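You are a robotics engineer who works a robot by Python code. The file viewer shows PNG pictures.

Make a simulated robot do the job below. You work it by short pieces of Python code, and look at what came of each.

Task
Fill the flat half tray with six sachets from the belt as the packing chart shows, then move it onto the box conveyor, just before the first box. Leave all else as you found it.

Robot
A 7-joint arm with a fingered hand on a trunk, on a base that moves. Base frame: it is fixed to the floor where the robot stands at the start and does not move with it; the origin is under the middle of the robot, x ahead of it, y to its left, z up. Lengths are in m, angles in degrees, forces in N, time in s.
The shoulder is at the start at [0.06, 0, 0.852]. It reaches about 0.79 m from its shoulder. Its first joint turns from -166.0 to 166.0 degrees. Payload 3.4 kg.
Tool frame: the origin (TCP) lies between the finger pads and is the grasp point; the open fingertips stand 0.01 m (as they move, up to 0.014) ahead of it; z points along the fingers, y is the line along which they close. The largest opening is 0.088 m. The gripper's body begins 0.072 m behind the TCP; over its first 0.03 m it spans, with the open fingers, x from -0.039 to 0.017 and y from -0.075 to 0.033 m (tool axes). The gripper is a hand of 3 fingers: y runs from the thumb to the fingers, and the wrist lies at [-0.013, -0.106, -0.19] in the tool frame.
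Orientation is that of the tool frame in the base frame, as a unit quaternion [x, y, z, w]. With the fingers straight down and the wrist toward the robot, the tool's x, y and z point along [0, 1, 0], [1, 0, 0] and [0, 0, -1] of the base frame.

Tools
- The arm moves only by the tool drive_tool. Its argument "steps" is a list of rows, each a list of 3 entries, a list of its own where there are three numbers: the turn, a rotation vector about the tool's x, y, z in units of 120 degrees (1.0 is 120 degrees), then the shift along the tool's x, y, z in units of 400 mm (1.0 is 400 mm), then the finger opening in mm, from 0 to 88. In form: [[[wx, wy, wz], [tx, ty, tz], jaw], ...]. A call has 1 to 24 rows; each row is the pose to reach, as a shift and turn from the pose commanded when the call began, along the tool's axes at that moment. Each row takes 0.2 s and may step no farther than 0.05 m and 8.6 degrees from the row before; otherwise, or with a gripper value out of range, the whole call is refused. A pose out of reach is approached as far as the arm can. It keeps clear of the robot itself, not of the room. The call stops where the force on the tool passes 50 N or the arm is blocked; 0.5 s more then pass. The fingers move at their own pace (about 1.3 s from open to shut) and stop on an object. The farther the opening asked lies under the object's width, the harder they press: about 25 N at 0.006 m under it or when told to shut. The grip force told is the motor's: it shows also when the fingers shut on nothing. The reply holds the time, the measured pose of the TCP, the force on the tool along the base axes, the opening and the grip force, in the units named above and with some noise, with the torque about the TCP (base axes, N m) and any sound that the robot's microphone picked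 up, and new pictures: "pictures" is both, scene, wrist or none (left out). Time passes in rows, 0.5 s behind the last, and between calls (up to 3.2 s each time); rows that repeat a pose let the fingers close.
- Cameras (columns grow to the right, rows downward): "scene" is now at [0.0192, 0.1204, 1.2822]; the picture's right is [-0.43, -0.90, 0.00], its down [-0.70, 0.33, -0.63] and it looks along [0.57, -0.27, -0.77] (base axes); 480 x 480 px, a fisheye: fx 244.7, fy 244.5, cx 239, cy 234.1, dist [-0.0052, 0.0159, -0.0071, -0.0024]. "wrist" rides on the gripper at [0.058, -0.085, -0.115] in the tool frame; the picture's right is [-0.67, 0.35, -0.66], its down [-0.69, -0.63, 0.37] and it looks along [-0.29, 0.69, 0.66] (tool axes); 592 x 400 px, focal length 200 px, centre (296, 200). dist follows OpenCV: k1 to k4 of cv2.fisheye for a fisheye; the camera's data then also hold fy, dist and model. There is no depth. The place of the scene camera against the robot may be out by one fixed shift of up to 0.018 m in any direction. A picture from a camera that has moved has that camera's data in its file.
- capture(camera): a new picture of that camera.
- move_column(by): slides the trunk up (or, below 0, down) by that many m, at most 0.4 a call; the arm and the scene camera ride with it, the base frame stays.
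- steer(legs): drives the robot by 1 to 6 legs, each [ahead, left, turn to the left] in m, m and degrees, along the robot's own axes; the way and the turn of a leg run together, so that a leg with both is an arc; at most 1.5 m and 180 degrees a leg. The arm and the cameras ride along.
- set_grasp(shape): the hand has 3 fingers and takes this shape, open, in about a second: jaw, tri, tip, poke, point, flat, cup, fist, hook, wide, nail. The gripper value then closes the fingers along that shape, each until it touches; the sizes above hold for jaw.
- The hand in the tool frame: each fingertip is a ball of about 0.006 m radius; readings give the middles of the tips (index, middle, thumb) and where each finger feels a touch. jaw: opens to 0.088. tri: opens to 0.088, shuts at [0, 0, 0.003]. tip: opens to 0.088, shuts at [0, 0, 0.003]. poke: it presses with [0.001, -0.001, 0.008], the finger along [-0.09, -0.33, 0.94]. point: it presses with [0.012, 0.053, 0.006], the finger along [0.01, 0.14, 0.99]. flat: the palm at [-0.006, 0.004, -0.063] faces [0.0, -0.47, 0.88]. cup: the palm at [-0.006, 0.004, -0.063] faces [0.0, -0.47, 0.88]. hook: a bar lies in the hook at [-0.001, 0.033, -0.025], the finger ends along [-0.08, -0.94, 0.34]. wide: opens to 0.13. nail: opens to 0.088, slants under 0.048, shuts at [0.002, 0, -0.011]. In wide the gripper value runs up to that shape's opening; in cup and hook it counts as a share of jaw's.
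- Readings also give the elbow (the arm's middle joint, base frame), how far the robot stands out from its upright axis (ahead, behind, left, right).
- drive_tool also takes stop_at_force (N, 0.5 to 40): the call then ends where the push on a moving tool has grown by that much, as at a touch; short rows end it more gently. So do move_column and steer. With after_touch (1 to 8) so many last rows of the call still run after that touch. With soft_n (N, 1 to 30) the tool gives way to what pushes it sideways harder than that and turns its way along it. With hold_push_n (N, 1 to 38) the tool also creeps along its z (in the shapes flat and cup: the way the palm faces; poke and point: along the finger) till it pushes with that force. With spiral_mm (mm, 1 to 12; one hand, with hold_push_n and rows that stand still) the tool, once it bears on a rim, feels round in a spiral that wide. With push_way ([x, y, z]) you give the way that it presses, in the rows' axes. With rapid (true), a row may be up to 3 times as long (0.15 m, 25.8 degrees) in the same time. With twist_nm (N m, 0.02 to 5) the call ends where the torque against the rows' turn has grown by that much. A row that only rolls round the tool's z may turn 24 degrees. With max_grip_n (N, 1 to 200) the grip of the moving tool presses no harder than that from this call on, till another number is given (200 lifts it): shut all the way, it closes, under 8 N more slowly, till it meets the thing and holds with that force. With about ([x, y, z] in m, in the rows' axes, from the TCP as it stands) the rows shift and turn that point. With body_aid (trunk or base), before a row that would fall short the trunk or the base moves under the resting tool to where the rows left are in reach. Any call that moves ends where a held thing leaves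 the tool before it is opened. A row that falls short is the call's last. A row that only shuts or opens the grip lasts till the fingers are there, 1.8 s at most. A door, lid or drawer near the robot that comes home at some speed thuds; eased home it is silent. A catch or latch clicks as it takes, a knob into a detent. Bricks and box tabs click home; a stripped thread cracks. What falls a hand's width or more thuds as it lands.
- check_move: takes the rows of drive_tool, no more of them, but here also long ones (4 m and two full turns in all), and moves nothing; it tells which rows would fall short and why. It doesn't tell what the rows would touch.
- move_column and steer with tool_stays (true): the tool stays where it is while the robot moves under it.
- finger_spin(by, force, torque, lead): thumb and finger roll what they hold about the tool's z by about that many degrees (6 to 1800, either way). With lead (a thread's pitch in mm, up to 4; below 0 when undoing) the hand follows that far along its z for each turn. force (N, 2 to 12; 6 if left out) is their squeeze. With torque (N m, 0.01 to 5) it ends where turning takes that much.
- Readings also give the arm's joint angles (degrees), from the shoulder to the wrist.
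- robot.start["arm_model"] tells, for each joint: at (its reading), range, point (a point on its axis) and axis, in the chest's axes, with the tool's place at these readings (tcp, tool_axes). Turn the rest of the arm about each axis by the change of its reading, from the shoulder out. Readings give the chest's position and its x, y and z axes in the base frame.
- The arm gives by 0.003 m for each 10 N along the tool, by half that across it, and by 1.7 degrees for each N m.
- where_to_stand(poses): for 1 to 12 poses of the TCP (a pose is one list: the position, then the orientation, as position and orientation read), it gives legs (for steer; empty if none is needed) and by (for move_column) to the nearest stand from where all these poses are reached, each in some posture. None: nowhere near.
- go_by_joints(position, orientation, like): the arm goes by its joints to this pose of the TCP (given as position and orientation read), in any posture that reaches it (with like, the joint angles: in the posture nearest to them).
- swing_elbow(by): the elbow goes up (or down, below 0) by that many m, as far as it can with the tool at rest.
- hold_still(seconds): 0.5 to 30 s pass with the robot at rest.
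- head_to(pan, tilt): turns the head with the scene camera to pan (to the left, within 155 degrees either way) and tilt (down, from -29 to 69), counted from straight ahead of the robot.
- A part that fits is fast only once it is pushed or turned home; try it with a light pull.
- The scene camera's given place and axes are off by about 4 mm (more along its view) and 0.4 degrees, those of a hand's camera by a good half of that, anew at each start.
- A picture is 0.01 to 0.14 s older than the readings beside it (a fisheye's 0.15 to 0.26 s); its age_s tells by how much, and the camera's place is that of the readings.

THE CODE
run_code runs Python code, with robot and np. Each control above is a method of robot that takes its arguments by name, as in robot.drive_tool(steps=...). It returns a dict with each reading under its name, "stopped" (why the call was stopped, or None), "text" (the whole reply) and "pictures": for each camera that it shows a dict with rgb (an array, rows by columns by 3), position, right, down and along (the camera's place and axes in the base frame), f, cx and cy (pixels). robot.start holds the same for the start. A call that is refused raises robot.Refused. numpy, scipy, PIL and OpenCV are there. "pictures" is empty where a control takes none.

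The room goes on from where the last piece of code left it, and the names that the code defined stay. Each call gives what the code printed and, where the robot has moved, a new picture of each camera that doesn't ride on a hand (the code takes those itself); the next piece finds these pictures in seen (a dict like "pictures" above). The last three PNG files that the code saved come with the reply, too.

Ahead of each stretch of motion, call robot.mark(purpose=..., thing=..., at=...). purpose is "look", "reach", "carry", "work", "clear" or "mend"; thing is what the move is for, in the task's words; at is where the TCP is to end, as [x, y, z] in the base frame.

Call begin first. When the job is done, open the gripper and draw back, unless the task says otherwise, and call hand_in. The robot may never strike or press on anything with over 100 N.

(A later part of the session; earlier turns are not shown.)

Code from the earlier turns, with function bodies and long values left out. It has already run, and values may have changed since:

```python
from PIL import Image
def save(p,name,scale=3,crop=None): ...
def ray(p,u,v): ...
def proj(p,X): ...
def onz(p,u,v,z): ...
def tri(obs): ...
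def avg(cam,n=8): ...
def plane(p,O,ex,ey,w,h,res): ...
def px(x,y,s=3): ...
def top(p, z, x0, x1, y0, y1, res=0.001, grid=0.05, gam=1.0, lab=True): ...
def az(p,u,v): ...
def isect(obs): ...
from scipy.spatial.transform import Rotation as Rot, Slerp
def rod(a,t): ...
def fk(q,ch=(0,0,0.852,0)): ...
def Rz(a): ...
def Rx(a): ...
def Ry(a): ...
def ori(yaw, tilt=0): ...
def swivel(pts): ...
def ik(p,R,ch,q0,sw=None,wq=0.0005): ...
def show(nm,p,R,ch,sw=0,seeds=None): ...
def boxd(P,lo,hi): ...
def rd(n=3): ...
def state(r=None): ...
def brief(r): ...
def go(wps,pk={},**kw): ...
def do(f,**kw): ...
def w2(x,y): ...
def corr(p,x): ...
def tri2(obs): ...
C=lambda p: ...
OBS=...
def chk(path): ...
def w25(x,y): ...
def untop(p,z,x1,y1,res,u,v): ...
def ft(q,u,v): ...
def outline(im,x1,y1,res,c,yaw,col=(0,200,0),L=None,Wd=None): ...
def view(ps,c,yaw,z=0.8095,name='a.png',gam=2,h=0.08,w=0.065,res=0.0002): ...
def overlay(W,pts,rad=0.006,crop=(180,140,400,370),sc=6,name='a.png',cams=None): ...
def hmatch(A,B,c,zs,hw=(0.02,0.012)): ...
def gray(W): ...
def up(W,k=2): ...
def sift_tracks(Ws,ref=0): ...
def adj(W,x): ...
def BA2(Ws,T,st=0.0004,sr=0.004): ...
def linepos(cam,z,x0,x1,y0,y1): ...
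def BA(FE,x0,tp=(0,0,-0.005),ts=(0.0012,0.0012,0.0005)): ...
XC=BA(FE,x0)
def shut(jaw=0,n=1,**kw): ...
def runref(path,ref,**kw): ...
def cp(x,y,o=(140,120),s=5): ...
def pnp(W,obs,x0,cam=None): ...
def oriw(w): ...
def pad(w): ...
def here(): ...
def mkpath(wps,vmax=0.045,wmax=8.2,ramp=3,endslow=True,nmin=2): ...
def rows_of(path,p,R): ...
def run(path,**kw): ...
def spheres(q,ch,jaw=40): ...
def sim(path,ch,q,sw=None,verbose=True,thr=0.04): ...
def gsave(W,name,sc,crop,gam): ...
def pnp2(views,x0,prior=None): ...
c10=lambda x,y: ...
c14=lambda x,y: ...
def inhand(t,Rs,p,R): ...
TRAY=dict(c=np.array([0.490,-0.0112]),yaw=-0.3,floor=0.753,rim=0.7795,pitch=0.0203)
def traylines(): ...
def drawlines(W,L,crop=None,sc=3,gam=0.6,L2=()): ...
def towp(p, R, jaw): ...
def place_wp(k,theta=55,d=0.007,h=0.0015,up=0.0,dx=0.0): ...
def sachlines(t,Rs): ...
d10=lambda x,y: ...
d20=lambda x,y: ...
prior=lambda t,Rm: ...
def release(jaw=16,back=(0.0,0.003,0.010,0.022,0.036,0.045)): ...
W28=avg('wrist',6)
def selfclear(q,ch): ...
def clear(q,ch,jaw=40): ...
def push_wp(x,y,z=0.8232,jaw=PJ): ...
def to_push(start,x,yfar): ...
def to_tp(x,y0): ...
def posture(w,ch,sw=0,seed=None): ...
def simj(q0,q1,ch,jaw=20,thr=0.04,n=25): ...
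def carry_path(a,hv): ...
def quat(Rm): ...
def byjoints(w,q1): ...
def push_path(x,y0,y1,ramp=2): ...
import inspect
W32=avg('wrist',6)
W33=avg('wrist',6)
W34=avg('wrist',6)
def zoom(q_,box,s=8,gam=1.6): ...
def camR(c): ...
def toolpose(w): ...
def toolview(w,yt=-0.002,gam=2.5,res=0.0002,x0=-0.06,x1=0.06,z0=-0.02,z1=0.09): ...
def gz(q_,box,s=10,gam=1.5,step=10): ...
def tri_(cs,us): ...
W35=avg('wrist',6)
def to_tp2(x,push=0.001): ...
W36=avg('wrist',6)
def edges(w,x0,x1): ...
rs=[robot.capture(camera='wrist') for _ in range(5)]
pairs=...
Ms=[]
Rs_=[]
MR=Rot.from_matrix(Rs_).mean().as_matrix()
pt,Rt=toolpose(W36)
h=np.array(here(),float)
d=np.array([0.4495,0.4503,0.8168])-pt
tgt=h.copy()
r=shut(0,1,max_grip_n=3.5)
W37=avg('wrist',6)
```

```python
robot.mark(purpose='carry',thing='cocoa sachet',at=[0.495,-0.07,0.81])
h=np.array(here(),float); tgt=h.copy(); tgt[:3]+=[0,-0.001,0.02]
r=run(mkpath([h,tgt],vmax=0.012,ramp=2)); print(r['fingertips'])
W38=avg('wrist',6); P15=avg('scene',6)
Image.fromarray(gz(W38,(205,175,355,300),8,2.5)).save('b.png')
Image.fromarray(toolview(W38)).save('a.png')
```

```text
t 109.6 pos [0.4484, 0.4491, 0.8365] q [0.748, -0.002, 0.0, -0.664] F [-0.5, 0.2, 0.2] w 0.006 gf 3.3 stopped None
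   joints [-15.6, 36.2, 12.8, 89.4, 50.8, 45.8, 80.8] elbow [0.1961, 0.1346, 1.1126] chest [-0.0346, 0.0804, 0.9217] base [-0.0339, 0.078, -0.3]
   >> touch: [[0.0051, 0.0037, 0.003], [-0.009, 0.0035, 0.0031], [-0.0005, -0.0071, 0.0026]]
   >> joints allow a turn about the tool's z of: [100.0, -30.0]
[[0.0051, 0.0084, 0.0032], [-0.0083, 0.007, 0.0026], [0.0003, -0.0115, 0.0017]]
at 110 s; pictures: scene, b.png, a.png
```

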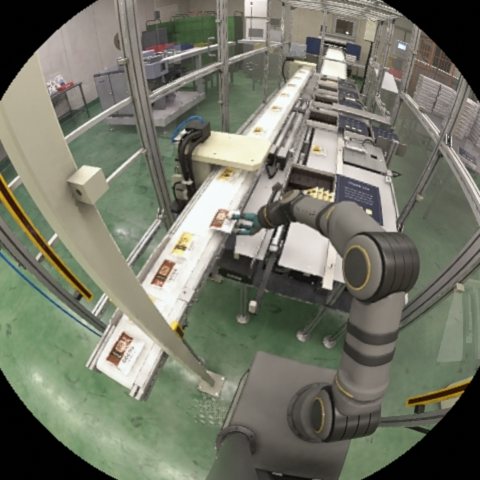

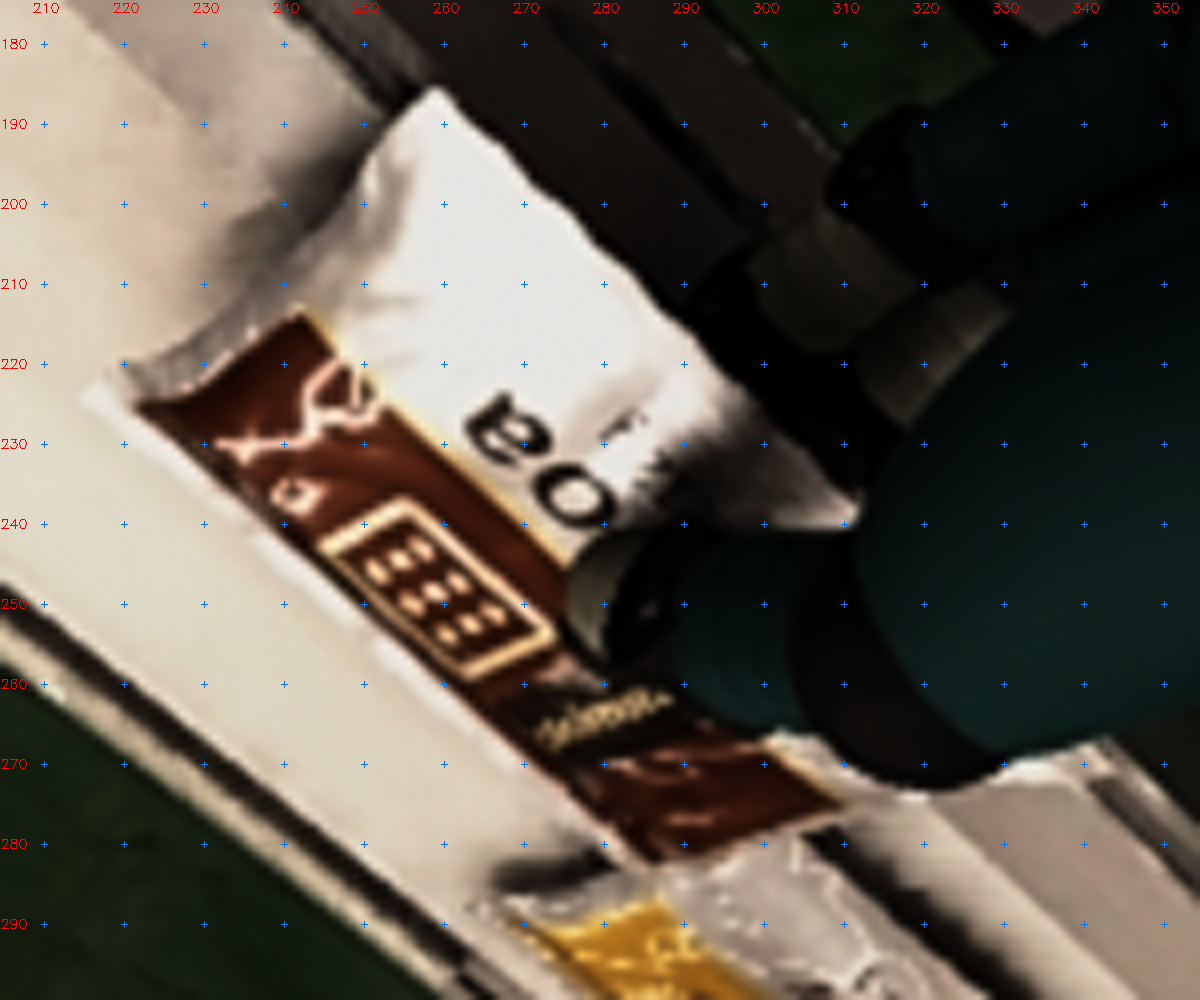

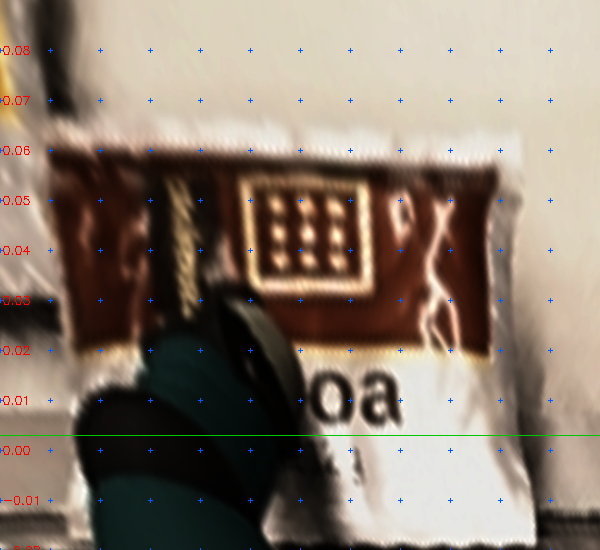

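```python
o38={'y1':(286,283),'y2':(310,275),'y3':(221.2,225.2),'y4':(242.3,213),'c3':(259,185.3),'l2':(254.7,236.4),'l3':(274.3,254),'l1':(243.8,243.2),'l4':(262.8,259.8),'c2':(214,223.8),'c4':(343,268)}
pt,Rt=toolpose(W38)
def mkprior(pt,Rt,ymid=-0.0018):
    return lambda t,Rm: [ (Rm.T@(pt+Rt@[-0.001,ymid,0.0025]-t))[2]*1500 ]
t,Rs=pnp2([(C(W38),o38,1)],np.array([0.449,0.47,0.837,0,0,0.]),mkprior(pt,Rt)); print(t.round(4),Rot.from_matrix(Rs).as_euler('xyz',degrees=True).round(1))
TH,RH=inhand(t,Rs,pt,Rt)
t,Rs=pnp2([(C(W38),o38,1)],np.array([0.449,0.47,0.837,0,0,0.])); inhand(t,Rs,pt,Rt)
Image.fromarray(gz(W28,(150,150,400,370),5,1.0,20)).save('a.png')
print(TRAY)
```

```text
res [ 0.4 -0.7  0.7  0.3 -1.2 -0.2  0.7  0.  -0.3 -0.3 -0.2  0.6 -0.7 -0.3 -0.4  0.6 -1.7 -0.4  0.4  0.1  1.5  1.3  2.3]
[0.4491 0.4679 0.8361] [-1.2  1.8  1.1]
centre in tool [-0.0009 -0.0019  0.02  ] rot vs nominal (sachet xyz) [5.6 1.6 1.3] pinch in sachet [ 0.0005 -0.0169  0.0025]
res [ 0.1 -0.5  0.2 -0.2 -0.5  0.2  1.1 -0.1 -0.1 -0.3 -0.   0.3 -0.9 -0.6 -0.2  0.6 -1.7 -0.5  1.1  0.5  0.4  0.4]
centre in tool [-0.0016 -0.0006  0.022 ] rot vs nominal (sachet xyz) [6.4 2.1 1.8] pinch in sachet [ 0.0009 -0.0187  0.0043]
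{'c': array([ 0.492 , -0.0115]), 'yaw': -0.5, 'floor': 0.753, 'rim': 0.7795, 'pitch': 0.0204}
at 110 s; pictures: a.png
```

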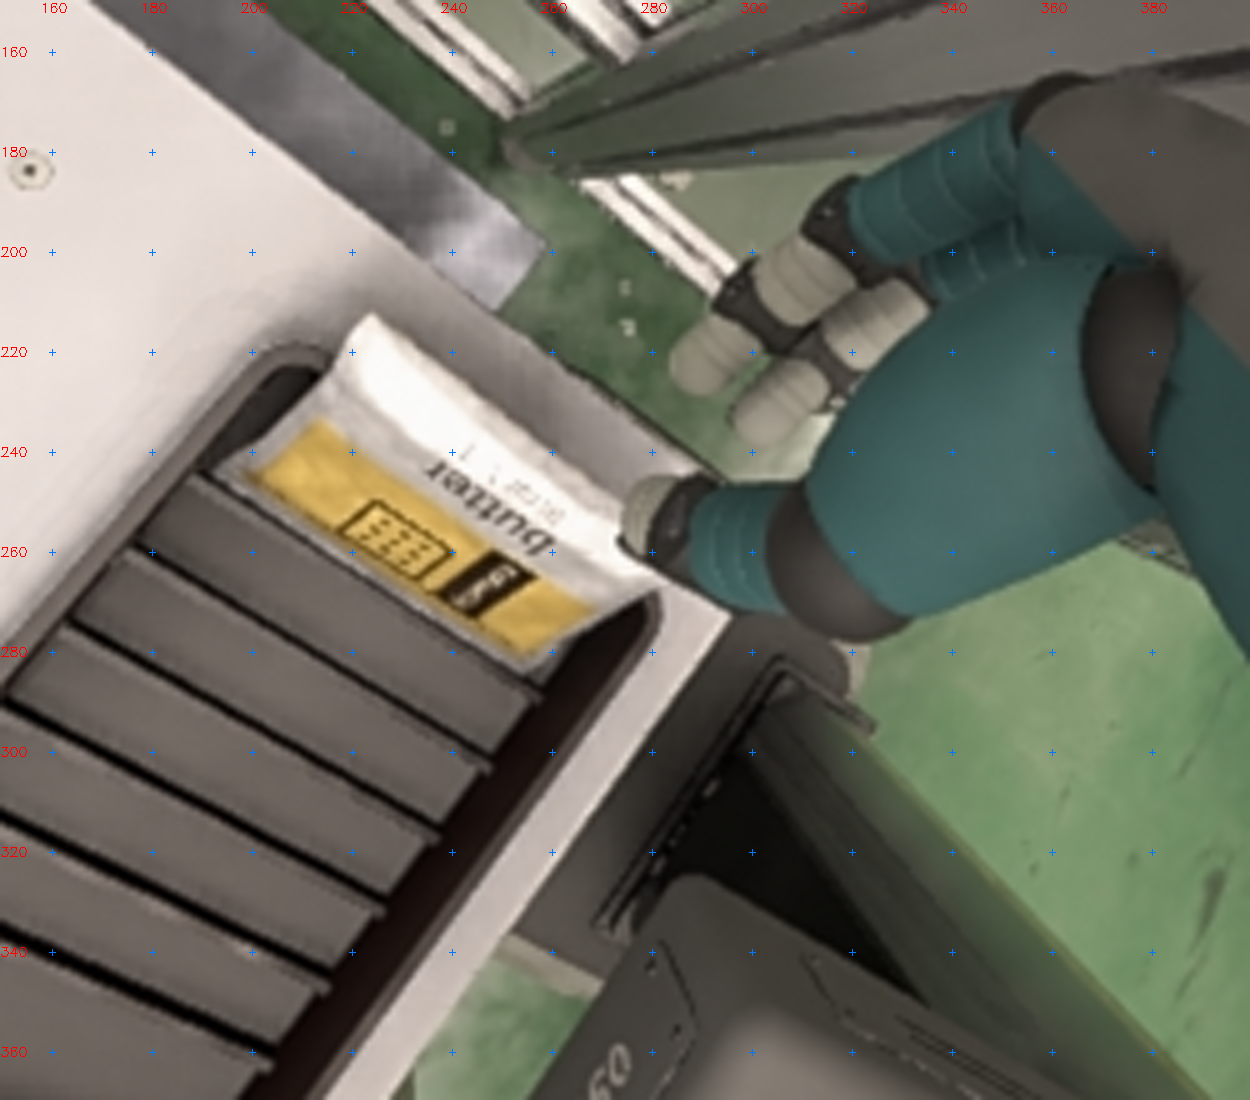

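```python
o28={'y1':(255,281),'y2':(269.5,271.7),'y3':(198.5,243.5),'y4':(213.5,233.3),'c3':(223.7,212),'l2':(224.3,249.5),'l3':(239.7,259.8),'l1':(217.3,255.7),'l4':(232.3,266.3),'c2':(191,243)}
pr=lambda t,Rm:[((t+Rm@[s*0.045,0.036,0])[2]-0.754)*1000 for s in (-1,1)]
t1,Rs1=pnp2([(C(W28),o28,1)],np.array([0.492,-0.088,0.78,-0.85,0,0.]),pr); print(t1,Rot.from_matrix(Rs1).as_euler('xyz',degrees=True), 'foot',t1+Rs1@[0,0.036,0],'top',t1+Rs1@[0,-0.036,0])
TH=np.array([-0.001,-0.0015,0.0208]); RH=np.array([[1,0,0],[0,0,1],[0,-1,0.]]).T@Rot.from_euler('xyz',[5.8,1.8,1.4],degrees=True).as_matrix()
def sach_dist(X,t,Rs):
    l=Rs.T@(X-t); y=abs(l[1]); hz=np.interp(y,[0,0.02,0.026,0.031,0.036],[0.0058,0.0053,0.004,0.001,0.0005])
    return np.hypot(max(y-0.036,0),l[2]-hz) if l[2]>hz else -(hz-l[2])
for th in (55,60,65,70,75):
  for d in (0.005,):
    w=place_wp(2,th,d); R_=oriw(w); P_=lambda v: np.array(w[:3])+R_@v
    print(th,np.round(w,3),'tip',[round(sach_dist(P_([0,y,z]),t1,Rs1)-r_,4) for y,z,r_ in [(0.008,0.003,0.006),(0.014,0.003,0.006),(0.021,-0.012,0.007),(0.035,-0.03,0.009)]])
```

```text
res [-0.7  0.2  0.2  0.2 -1.1  0.2  0.5 -0.4 -0.7  0.6  0.4 -0.4  0.7 -0.1 -0.3 -0.1 -0.3 -0.7  1.8  0.4  0.   0.1]
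[ 0.4909 -0.0913  0.7787] [-43.1392  -0.0161  -1.1592] foot [ 0.4915 -0.065   0.7541] top [ 0.4904 -0.1176  0.8033]
55 [  0.492  -0.079   0.801 -85.702 -29.274   0.     -3.363] tip [np.float64(0.0047), np.float64(-0.0009), np.float64(-0.0028), np.float64(0.0009)]
60 [  0.492  -0.075   0.804 -85.096 -24.282   0.     -3.904] tip [np.float64(0.0095), np.float64(0.004), np.float64(0.0036), np.float64(0.0046)]
65 [  0.492  -0.071   0.806 -84.198 -19.293   0.     -4.739] tip [np.float64(0.0142), np.float64(0.009), np.float64(0.0099), np.float64(0.0108)]
70 [  0.492  -0.066   0.808 -82.705 -14.311   0.     -6.17 ] tip [np.float64(0.0188), np.float64(0.0138), np.float64(0.016), np.float64(0.0179)]
75 [  0.492  -0.061   0.81  -79.666  -9.348   0.     -9.146] tip [np.float64(0.0232), np.float64(0.0186), np.float64(0.0219), np.float64(0.0253)]
at 110 s; pictures: none, as the robot has not moved
```

```python
def footz(w):
    R_=oriw(w); c=np.array(w[:3])+R_@TH; Rs=R_@RH
    return np.array([c+Rs@[s*0.047,0.036,0] for s in (-1,1)])
def carry2(a,hv):
    return [a,[a[0]+0.01,a[1]-0.02,0.868,-90,a[4],0,a[6]],[0.5*a[0]+0.265,0.22,0.89,-90,-74,0,0],[0.495,hv[1]+0.055,0.88,0.5*(hv[3]-90),-42,0,0.5*hv[6]],hv]
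p,R,ch,q=state(); hv=place_wp(2,60,0.006,up=0.036,dx=-0.001)
path=mkpath(carry2(here(),hv)); print(len(path)); sim(path,ch,q,thr=0.03)
print(np.round([footz(w).mean(0) for w in path],3).T)
t_=chk(path)['text']; assert 'every row' in t_ and len(path)<=24
r=run(path); print(r['fingertips'])
W39=avg('wrist',6); pt,Rt=toolpose(W39)
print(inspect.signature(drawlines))
drawlines(W39,traylines(),(130,130,400,370),5,0.8,sachlines(Rt@TH+pt,Rt@RH))
```

```text
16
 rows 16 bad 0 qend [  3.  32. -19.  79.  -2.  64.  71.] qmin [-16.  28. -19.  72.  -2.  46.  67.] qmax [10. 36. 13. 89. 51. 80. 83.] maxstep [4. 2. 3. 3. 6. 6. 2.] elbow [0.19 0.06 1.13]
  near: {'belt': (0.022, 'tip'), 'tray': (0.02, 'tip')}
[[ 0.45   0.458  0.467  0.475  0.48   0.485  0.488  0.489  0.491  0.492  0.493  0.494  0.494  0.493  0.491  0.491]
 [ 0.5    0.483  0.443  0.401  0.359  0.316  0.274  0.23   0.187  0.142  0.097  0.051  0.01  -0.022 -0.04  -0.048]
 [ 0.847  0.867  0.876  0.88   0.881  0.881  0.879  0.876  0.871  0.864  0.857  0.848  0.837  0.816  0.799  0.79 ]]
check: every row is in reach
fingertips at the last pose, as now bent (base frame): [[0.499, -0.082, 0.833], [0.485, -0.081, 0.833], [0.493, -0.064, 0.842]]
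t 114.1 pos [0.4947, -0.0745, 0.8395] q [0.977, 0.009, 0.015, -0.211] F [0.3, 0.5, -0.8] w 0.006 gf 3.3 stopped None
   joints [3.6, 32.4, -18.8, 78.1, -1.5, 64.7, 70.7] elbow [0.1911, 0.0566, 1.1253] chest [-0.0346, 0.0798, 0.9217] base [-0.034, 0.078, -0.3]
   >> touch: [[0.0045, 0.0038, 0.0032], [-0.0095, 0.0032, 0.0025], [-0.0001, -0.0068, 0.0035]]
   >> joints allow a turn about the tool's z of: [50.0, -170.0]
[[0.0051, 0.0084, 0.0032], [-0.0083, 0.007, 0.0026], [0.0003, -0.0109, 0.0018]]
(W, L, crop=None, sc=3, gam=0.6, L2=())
at 114 s; pictures: scene
```

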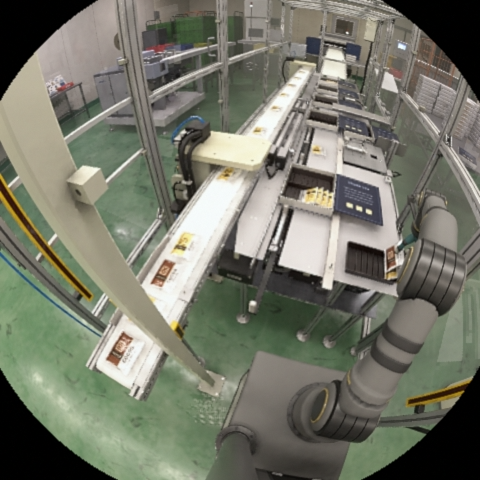

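```python
def sv(im,name):
    (im if isinstance(im,Image.Image) else Image.fromarray(im)).save(name)
sv(drawlines(W39,traylines(),(150,140,400,370),5,0.8,sachlines(Rt@TH+pt,Rt@RH)),'a.png')
sv(gz(W39,(205,175,355,300),8,1.0),'b.png'); print(pt,hv)
```

```text
[ 0.494  -0.0757  0.8391] [np.float64(0.49097565272310884), np.float64(-0.07598080847448227), np.float64(0.8400573822339598), np.float64(-85.09558951806429), np.float64(-24.281897214387254), 0, np.float64(-3.90443530305679)]
at 114 s; pictures: a.png, b.png
```

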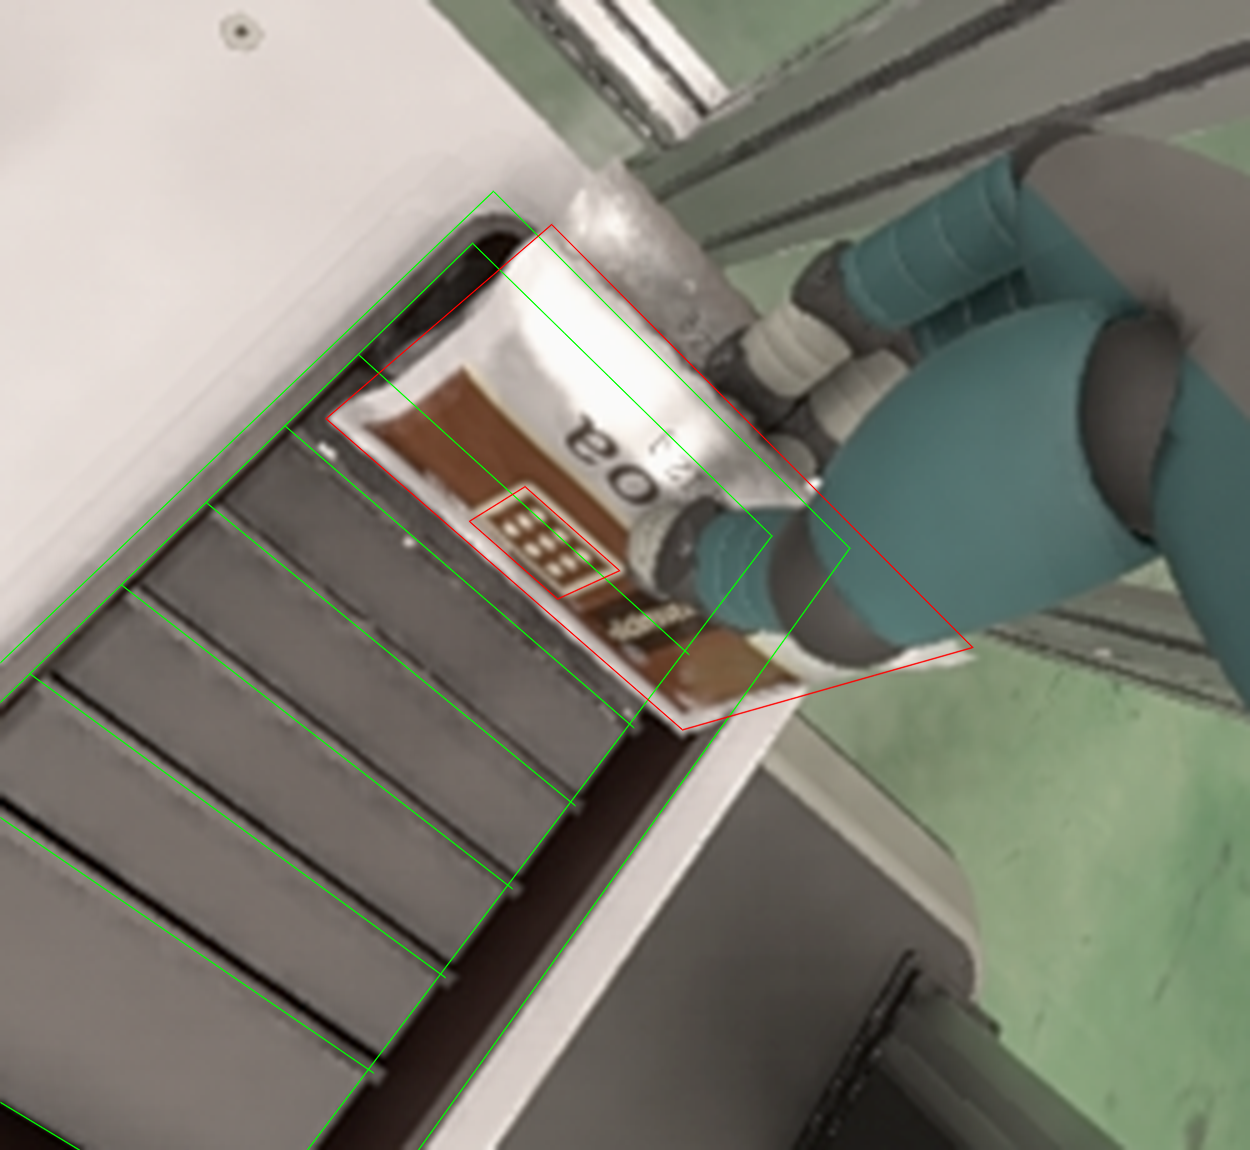

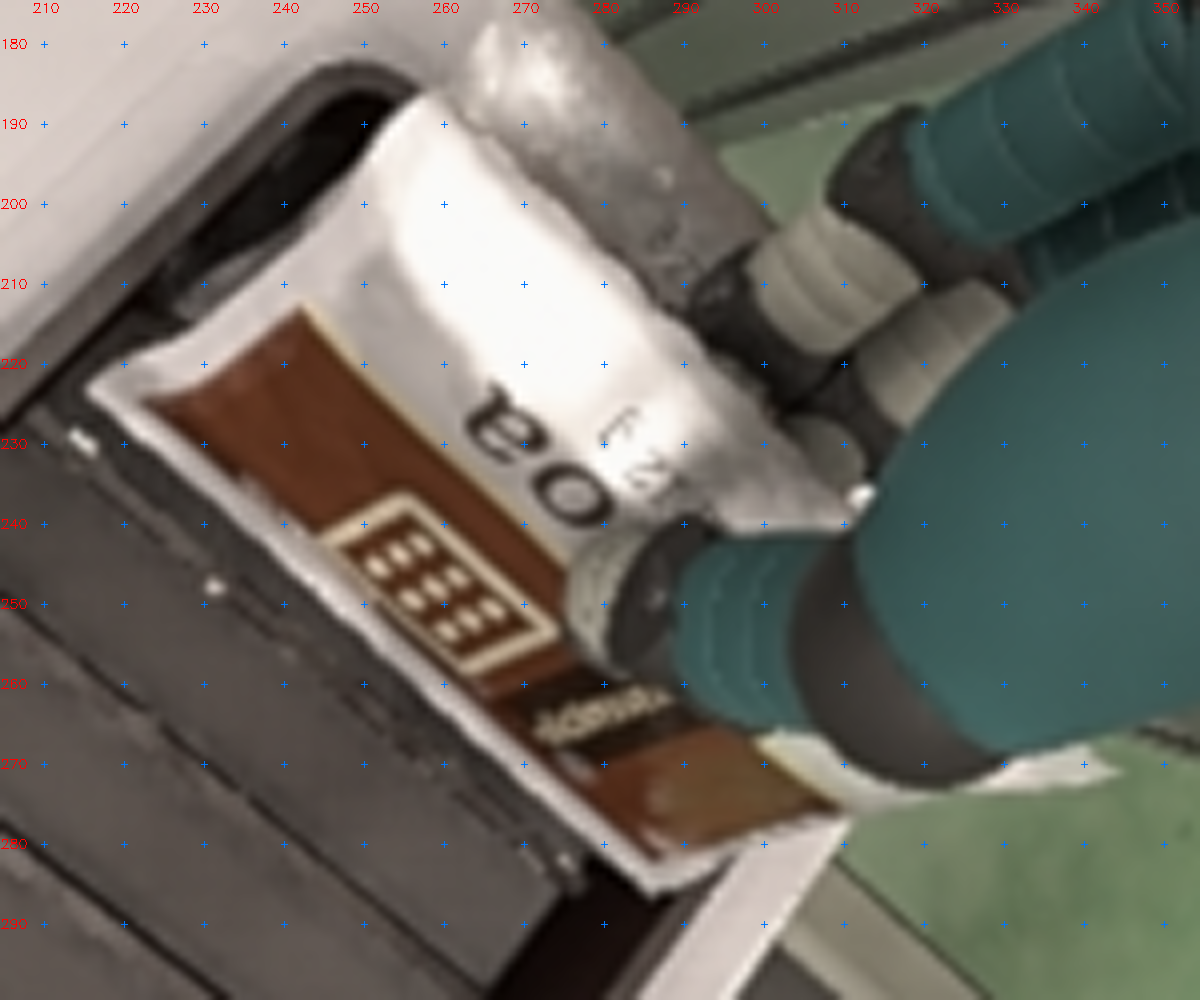

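```python
TRAY['yaw']=-1.1
def herec(W):
    h=np.array(here(),float); off=h[:3]-toolpose(W)[0]; return h,off
h,off=herec(W39)
def shift(w,off): w=np.array(pad(w),float); w[:3]+=off; return w
path=mkpath([h,shift(place_wp(2,60,0.006,up=0.028,dx=-0.001),off),shift(place_wp(2,60,0.006,dx=-0.001),off)],vmax=0.012,wmax=3,ramp=2); print(np.round(path,4))
r=run(path); print(r['fingertips'])
W40=avg('wrist',6); pt,Rt=toolpose(W40)
sv(drawlines(W40,traylines(),(150,140,400,370),5,0.8,sachlines(Rt@TH+pt,Rt@RH)),'a.png'); print(pt,place_wp(2,60,0.006,dx=-0.001))
```

```text
[[  0.4921  -0.0747   0.8358 -85.0956 -24.2819   0.      -4.3206]
 [  0.491   -0.0747   0.827  -85.0956 -24.2819   0.      -4.5044]
 [  0.491   -0.0747   0.818  -85.0956 -24.2819   0.      -4.5044]
 [  0.491   -0.0747   0.809  -85.0956 -24.2819   0.      -4.5044]
 [  0.491   -0.0747   0.8045 -85.0956 -24.2819   0.      -4.5044]]
t 115.6 pos [0.49, -0.075, 0.8038] q [0.977, 0.005, 0.017, -0.21] F [-0.1, -0.3, -0.2] w 0.006 gf 3.6 stopped None
   joints [3.5, 34.0, -18.7, 82.7, -1.2, 58.7, 71.7] elbow [0.1977, 0.0588, 1.1197] chest [-0.0346, 0.0798, 0.9217] base [-0.034, 0.078, -0.3]
   >> touch: [[0.0047, 0.0033, 0.0025], [-0.0093, 0.0032, 0.0028], [-0.0002, -0.0076, 0.0023]]
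   >> joints allow a turn about the tool's z of: [50.0, -180.0]
[[0.0051, 0.0084, 0.0032], [-0.0083, 0.007, 0.0026], [0.0003, -0.0109, 0.0018]]
[ 0.4889 -0.0756  0.8045] [np.float64(0.4903004797827342), np.float64(-0.07596654620729766), np.float64(0.8040573822339597), np.float64(-85.09558951806429), np.float64(-24.281897214387257), 0, np.float64(-4.504435303056791)]
at 116 s; pictures: scene, a.png
```

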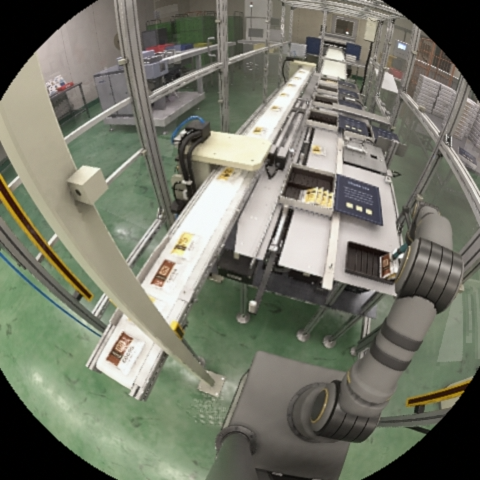

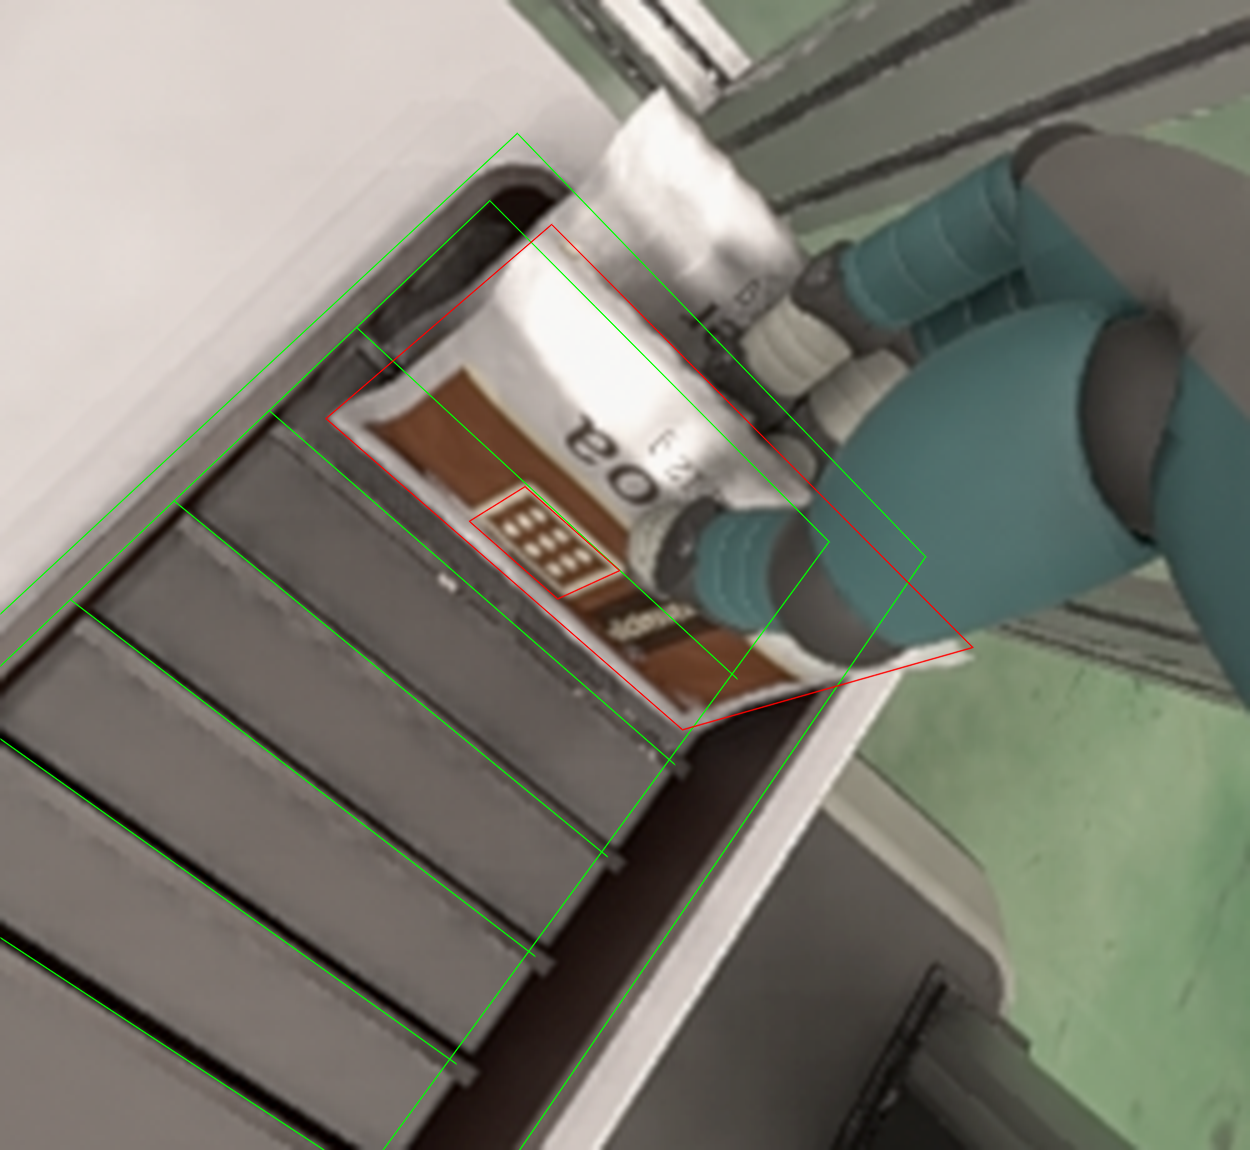

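```python
def release2(jaw=16,back=(0.0,0.003,0.010,0.020,0.034,0.048,0.056)):
    p,R,ch,q=state(); h=towp(p,R,jaw)
    path=[[*(p-R[:,2]*b+np.array([0,0,max(0,b-0.022)*0.6])),h[3],h[4],jaw,h[6]] for b in back]
    robot.mark(purpose='clear',thing='sachet in the tray',at=[float(a) for a in path[-1][:3]])
    return run(path)
r=release2()
W41=avg('wrist',6); P16=avg('scene',4)
sv(drawlines(W41,traylines(),(130,160,380,390),5,0.8),'a.png')
sv(gz(P16,(330,220,430,300),10,0.8),'b.png')
```

```text
t 118.5 pos [0.4861, -0.0984, 0.8748] q [0.978, 0.005, 0.018, -0.21] F [0.4, 0.2, 0.3] w 0.0154 gf 0.1 stopped None
   joints [6.2, 30.7, -19.7, 74.2, -1.1, 69.6, 67.4] elbow [0.1842, 0.0492, 1.1295] chest [-0.0346, 0.0798, 0.9217] base [-0.034, 0.078, -0.3]
   >> joints allow a turn about the tool's z of: [40.0, -160.0]
at 119 s; pictures: scene, a.png, b.png
```

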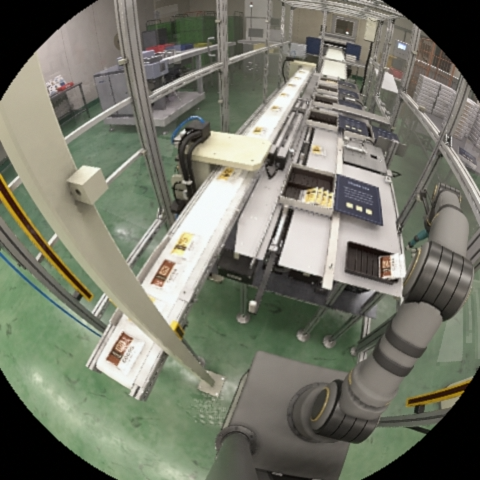

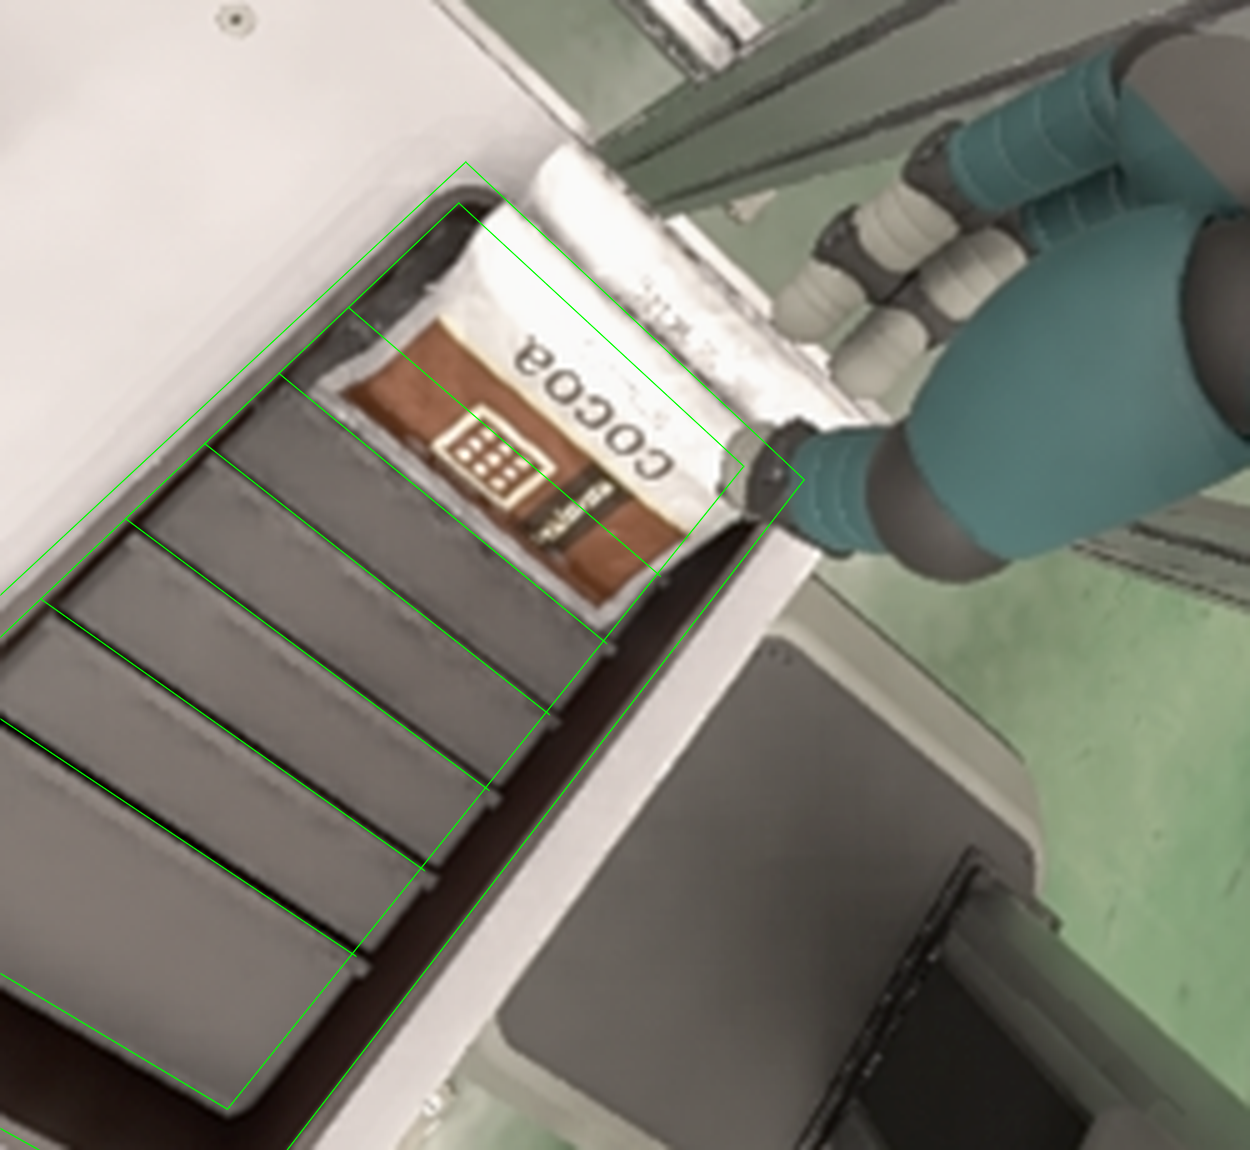

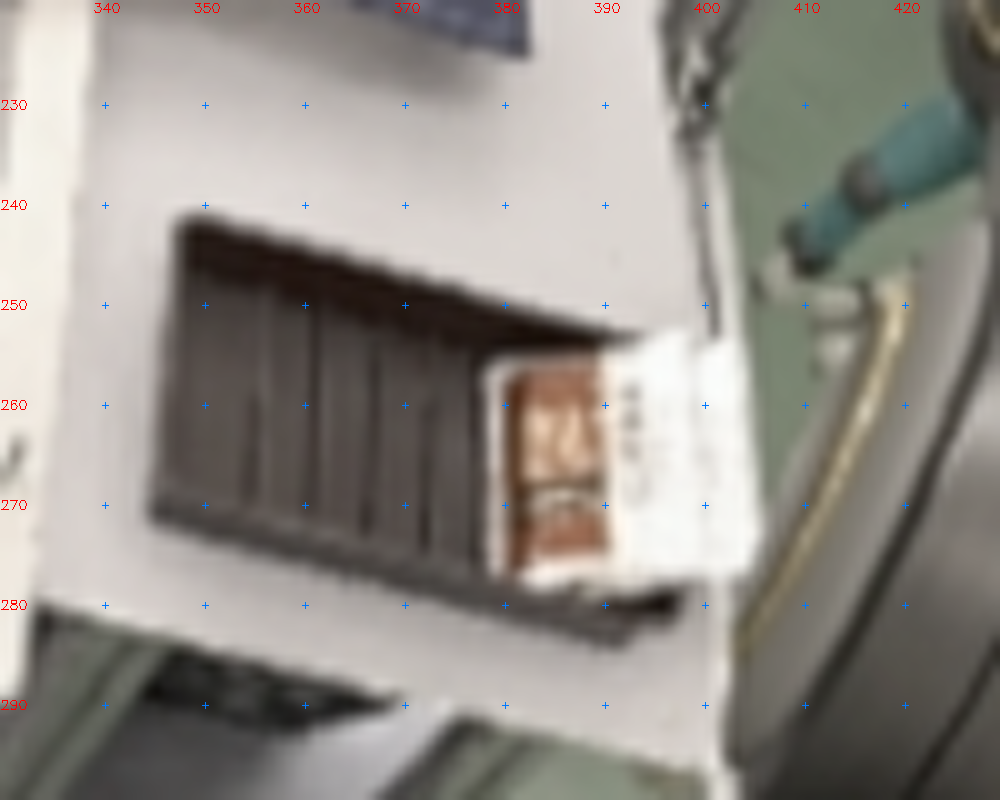

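```python
print(OBS)
p,R,ch,q=state(); x=0.339
for sw in (0,15,30):
    w=push_wp(x,0.552,0.88); q1=posture(w,ch,sw); print('sw',sw,q1.round()); simj(q,q1,ch)
    pa=np.vstack([mkpath([w,push_wp(x,0.582,0.853),push_wp(x,0.585,0.835),push_wp(x,0.585)],vmax=0.02),mkpath([push_wp(x,0.585),push_wp(x,0.511)],vmax=0.011)])
    q2=sim(pa,ch,q1,thr=0.035)
    pb=mkpath([push_wp(x,0.511),push_wp(x,0.513,0.839),[x-0.01,0.488,0.866,-8,-30,50,0],[x-0.01,0.425,0.868,-52,-56,40,0],[x-0.01,0.401,0.838,-82,-77,34,0],[x-0.01,0.408,0.8195,-90,-83,34,0],[x-0.01,0.449,0.8168,-90,-83,34,0]])
    q3=sim(pb,ch,q2,thr=0.035)
    pc=mkpath(carry2([x-0.01,0.449,0.8368,-90,-83,0,0],place_wp(3,60,0.006,up=0.036))); sim(pc,ch,q3,thr=0.035)
```

```text
{'post': ([0.048, 0.403, 0], [0.098, 0.453, 2]), 'postbox': ([0.045, 0.37, 1.15], [0.1, 0.41, 1.27]), 'sensor': ([0.098, 0.43, 0.7], [0.135, 0.465, 0.85]), 'cover': ([0.69, 0.43, 0.83], [0.98, 0.75, 0.87]), 'coverblock': ([0.62, 0.63, 0.6], [0.9, 0.8, 0.96]), 'belt': ([-0.08, 0.455, 0.7], [2, 0.617, 0.811]), 'guide': ([0.045, 0.592, 0.79], [0.35, 0.6, 0.84]), 'table': ([0.408, -0.137, 0.6], [2, 0.46, 0.751]), 'rail': ([0.358, 0.108, 0.7], [2, 0.14, 0.775]), 'bolt': ([0.42, 0.115, 0.7], [0.44, 0.133, 0.794]), 'box': ([0.652, -0.06, 0.7], [0.92, 0.35, 0.8]), 'fpost': ([0.44, -0.34, 0], [0.53, -0.26, 2]), 'fence': ([0.05, -0.36, 0], [2, -0.29, 2]), 'curtain': ([0.05, -0.31, 0.6], [0.13, -0.25, 1.6]), 'lug': ([0.245, 0.293, 0.68], [0.28, 0.32, 0.77]), 'sideguide': ([0.36, 0.345, 0.7], [2, 0.355, 0.769]), 'lug2': ([0.625, 0.3, 0.7], [0.655, 0.325, 0.772]), 'rail_far': ([-0.08, 0.593, 0.7], [2, 0.617, 0.815]), 'tray': ([0.434, -0.125, 0.7], [0.55, 0.08, 0.806])}
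sw 0 [-61.  23.  -0.  93. -43.  29.  94.]
 joints [  6.  31. -20.  74.  -1.  70.  67.] -> [-61.  23.  -0.  93. -43.  29.  94.] near {'postbox': (0.039, 'fore')}
  tcp [[0.49, -0.1, 0.88], [0.53, -0.01, 0.87], [0.55, 0.1, 0.87], [0.54, 0.21, 0.87], [0.51, 0.34, 0.87], [0.44, 0.45, 0.88], [0.34, 0.55, 0.88]]
 rows 15 bad 0 qend [-68.  22. -11. 107. -56.  17. 109.] qmin [-68.  22. -11.  87. -56.  17.  94.] qmax [-61.  34.  -0. 107. -43.  29. 109.] maxstep [1. 3. 1. 3. 2. 2. 3.] elbow [0.08 0.19 1.15]
  near: {'post': (0.034, 'fore'), 'postbox': (0.034, 'fore'), 'belt': (0.001, 'tip'), 'guide': (0.003, 'thumb'), 'rail_far': (0.003, 'tip')}
 rows 18 bad 0 qend [-40.  20.  -7. 119.  77.  40.  62.] qmin [-68.   2. -11. 106. -56.  17.  58.] qmax [-37.  22.  -7. 126.  77.  44. 119.] maxstep [ 3.  6.  3.  3. 15.  6. 10.] elbow [0.12 0.15 1.16]
  near: {'belt': (-0.001, 'tip'), 'sideguide': (0.025, 'pip')}
 rows 16 bad 0 qend [-16.  36. -45.  81.  15.  65.  64.] qmin [-41.  11. -45.  74.  15.  40.  61.] qmax [-10.  36.  -7. 119.  77.  81.  72.] maxstep [4. 5. 3. 6. 7. 6. 8.] elbow [0.2  0.1  1.12]
  near: {'belt': (0.022, 'tip'), 'tray': (0.02, 'tip')}
sw 15 [-34.  26.  34.  93. -64.  37. 105.]
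 joints [  6.  31. -20.  74.  -1.  70.  67.] -> [-34.  26.  34.  93. -64.  37. 105.] near {'tray': (0.032, 'tip')}
  tcp [[0.49, -0.1, 0.88], [0.52, -0.01, 0.86], [0.54, 0.09, 0.85], [0.54, 0.2, 0.85], [0.51, 0.32, 0.85], [0.44, 0.45, 0.86], [0.34, 0.55, 0.88]]
 rows 15 bad 0 qend [-35.  23.  26. 107. -77.  27. 121.] qmin [-42.  23.  26.  87. -77.  27. 105.] qmax [-34.  37.  34. 107. -64.  38. 121.] maxstep [2. 3. 2. 3. 3. 1. 3.] elbow [0.13 0.17 1.15]
  near: {'belt': (0.001, 'tip'), 'guide': (0.003, 'thumb'), 'rail_far': (0.003, 'tip')}
 rows 18 bad 0 qend [ -3.  23.  34. 119.  62.  29.  69.] qmin [-35.   3.  26. 106. -77.  23.  64.] qmax [  4.  23.  34. 126.  63.  34. 127.] maxstep [ 4.  7.  2.  3. 15.  4. 10.] elbow [0.15 0.1  1.15]
  near: {'belt': (-0.001, 'tip'), 'sideguide': (0.025, 'pip')}
 rows 16 bad 0 qend [ 11.  29.  -4.  81. -11.  65.  79.] qmin [ -3.  11.  -4.  74. -11.  29.  69.] qmax [ 18.  29.  34. 119.  62.  77.  79.] maxstep [4. 6. 3. 6. 7. 7. 7.] elbow [0.18 0.05 1.13]
  near: {'belt': (0.022, 'tip'), 'tray': (0.02, 'tip')}
sw 30 [-18.  35.  57.  93. -78.  46. 110.]
 joints [  6.  31. -20.  74.  -1.  70.  67.] -> [-18.  35.  57.  93. -78.  46. 110.] near {'belt': (0.025, 'thumb'), 'rail': (0.033, 'tip'), 'tray': (0.007, 'tip')}
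  tcp [[0.49, -0.1, 0.88], [0.51, -0.01, 0.85], [0.53, 0.09, 0.83], [0.53, 0.2, 0.82], [0.5, 0.32, 0.82], [0.44, 0.44, 0.84], [0.34, 0.55, 0.88]]
 rows 15 bad 0 qend [-14.  32.  53. 107. -89.  37. 124.] qmin [-27.  32.  50.  87. -89.  37. 110.] qmax [-14.  45.  57. 107. -78.  48. 124.] maxstep [3. 3. 2. 3. 3. 1. 2.] elbow [0.17 0.14 1.13]
  near: {'belt': (0.001, 'tip'), 'guide': (0.003, 'thumb'), 'rail_far': (0.003, 'tip')}
 rows 18 bad 0 qend [ 28.  48.  73. 119. -18.  17. 133.] qmin [-14.  11.  53. 106. -89.  17. 120.] qmax [ 42.  49.  87. 126. -18.  40. 137.] maxstep [9. 8. 7. 3. 9. 3. 5.] elbow [0.22 0.01 1.09]
  near: {'belt': (-0.001, 'tip'), 'sideguide': (0.025, 'pip')}
 rows 16 bad 0 qend [ 55.  45.  63.  81. -53.  78. 102.] qmin [ 28.  45.  63.  74. -53.  17.  98.] qmax [ 64.  52.  89. 119. -15.  84. 133.] maxstep [8. 2. 6. 6. 6. 7. 4.] elbow [ 0.16 -0.06  1.1 ]
  near: {'belt': (0.022, 'tip'), 'tray': (0.02, 'tip')}
at 119 s; pictures: none, as the robot has not moved
```

```python
x=0.339; w=push_wp(x,0.552,0.888); q1=posture(w,ch,13); simj(q,q1,ch)
robot.mark(purpose='reach',thing='butter sachet',at=[x,0.587,0.823])
r=byjoints(w,q1)
W42=avg('wrist',6)
Image.fromarray(W42['rgb']).resize((1184,800),Image.BICUBIC).save('b.png')
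im=top(C(W42),0.8153,0.26,0.42,0.43,0.63,0.0002,0.01,gam=2); sv(outline(im,0.42,0.63,0.0002,np.array([0.339,0.536]),1.5),'a.png')
print(linepos(C(W42),0.810,0.25,0.29,0.474,0.496),linepos(C(W42),0.810,0.29,0.32,0.474,0.496))
```

```text
joints [  6.  31. -20.  74.  -1.  70.  67.] -> [-37.  25.  30.  92. -60.  36. 102.] near {'tray': (0.037, 'tip')}
  tcp [[0.49, -0.1, 0.88], [0.52, -0.01, 0.86], [0.54, 0.09, 0.86], [0.54, 0.21, 0.86], [0.51, 0.33, 0.86], [0.44, 0.45, 0.87], [0.34, 0.55, 0.89]]
t 121.1 pos [0.3398, 0.5522, 0.8874] q [0.647, 0.734, 0.156, -0.136] F [-0.6, -0.1, -0.8] w 0.0153 gf 0.2 stopped None
   joints [-35.8, 25.0, 31.2, 92.6, -60.1, 36.4, 101.9] elbow [0.1285, 0.1707, 1.146] chest [-0.0353, 0.0799, 0.9212] base [-0.034, 0.078, -0.3]
0.4865 0.4865
at 121 s; pictures: scene, b.png, a.png
```

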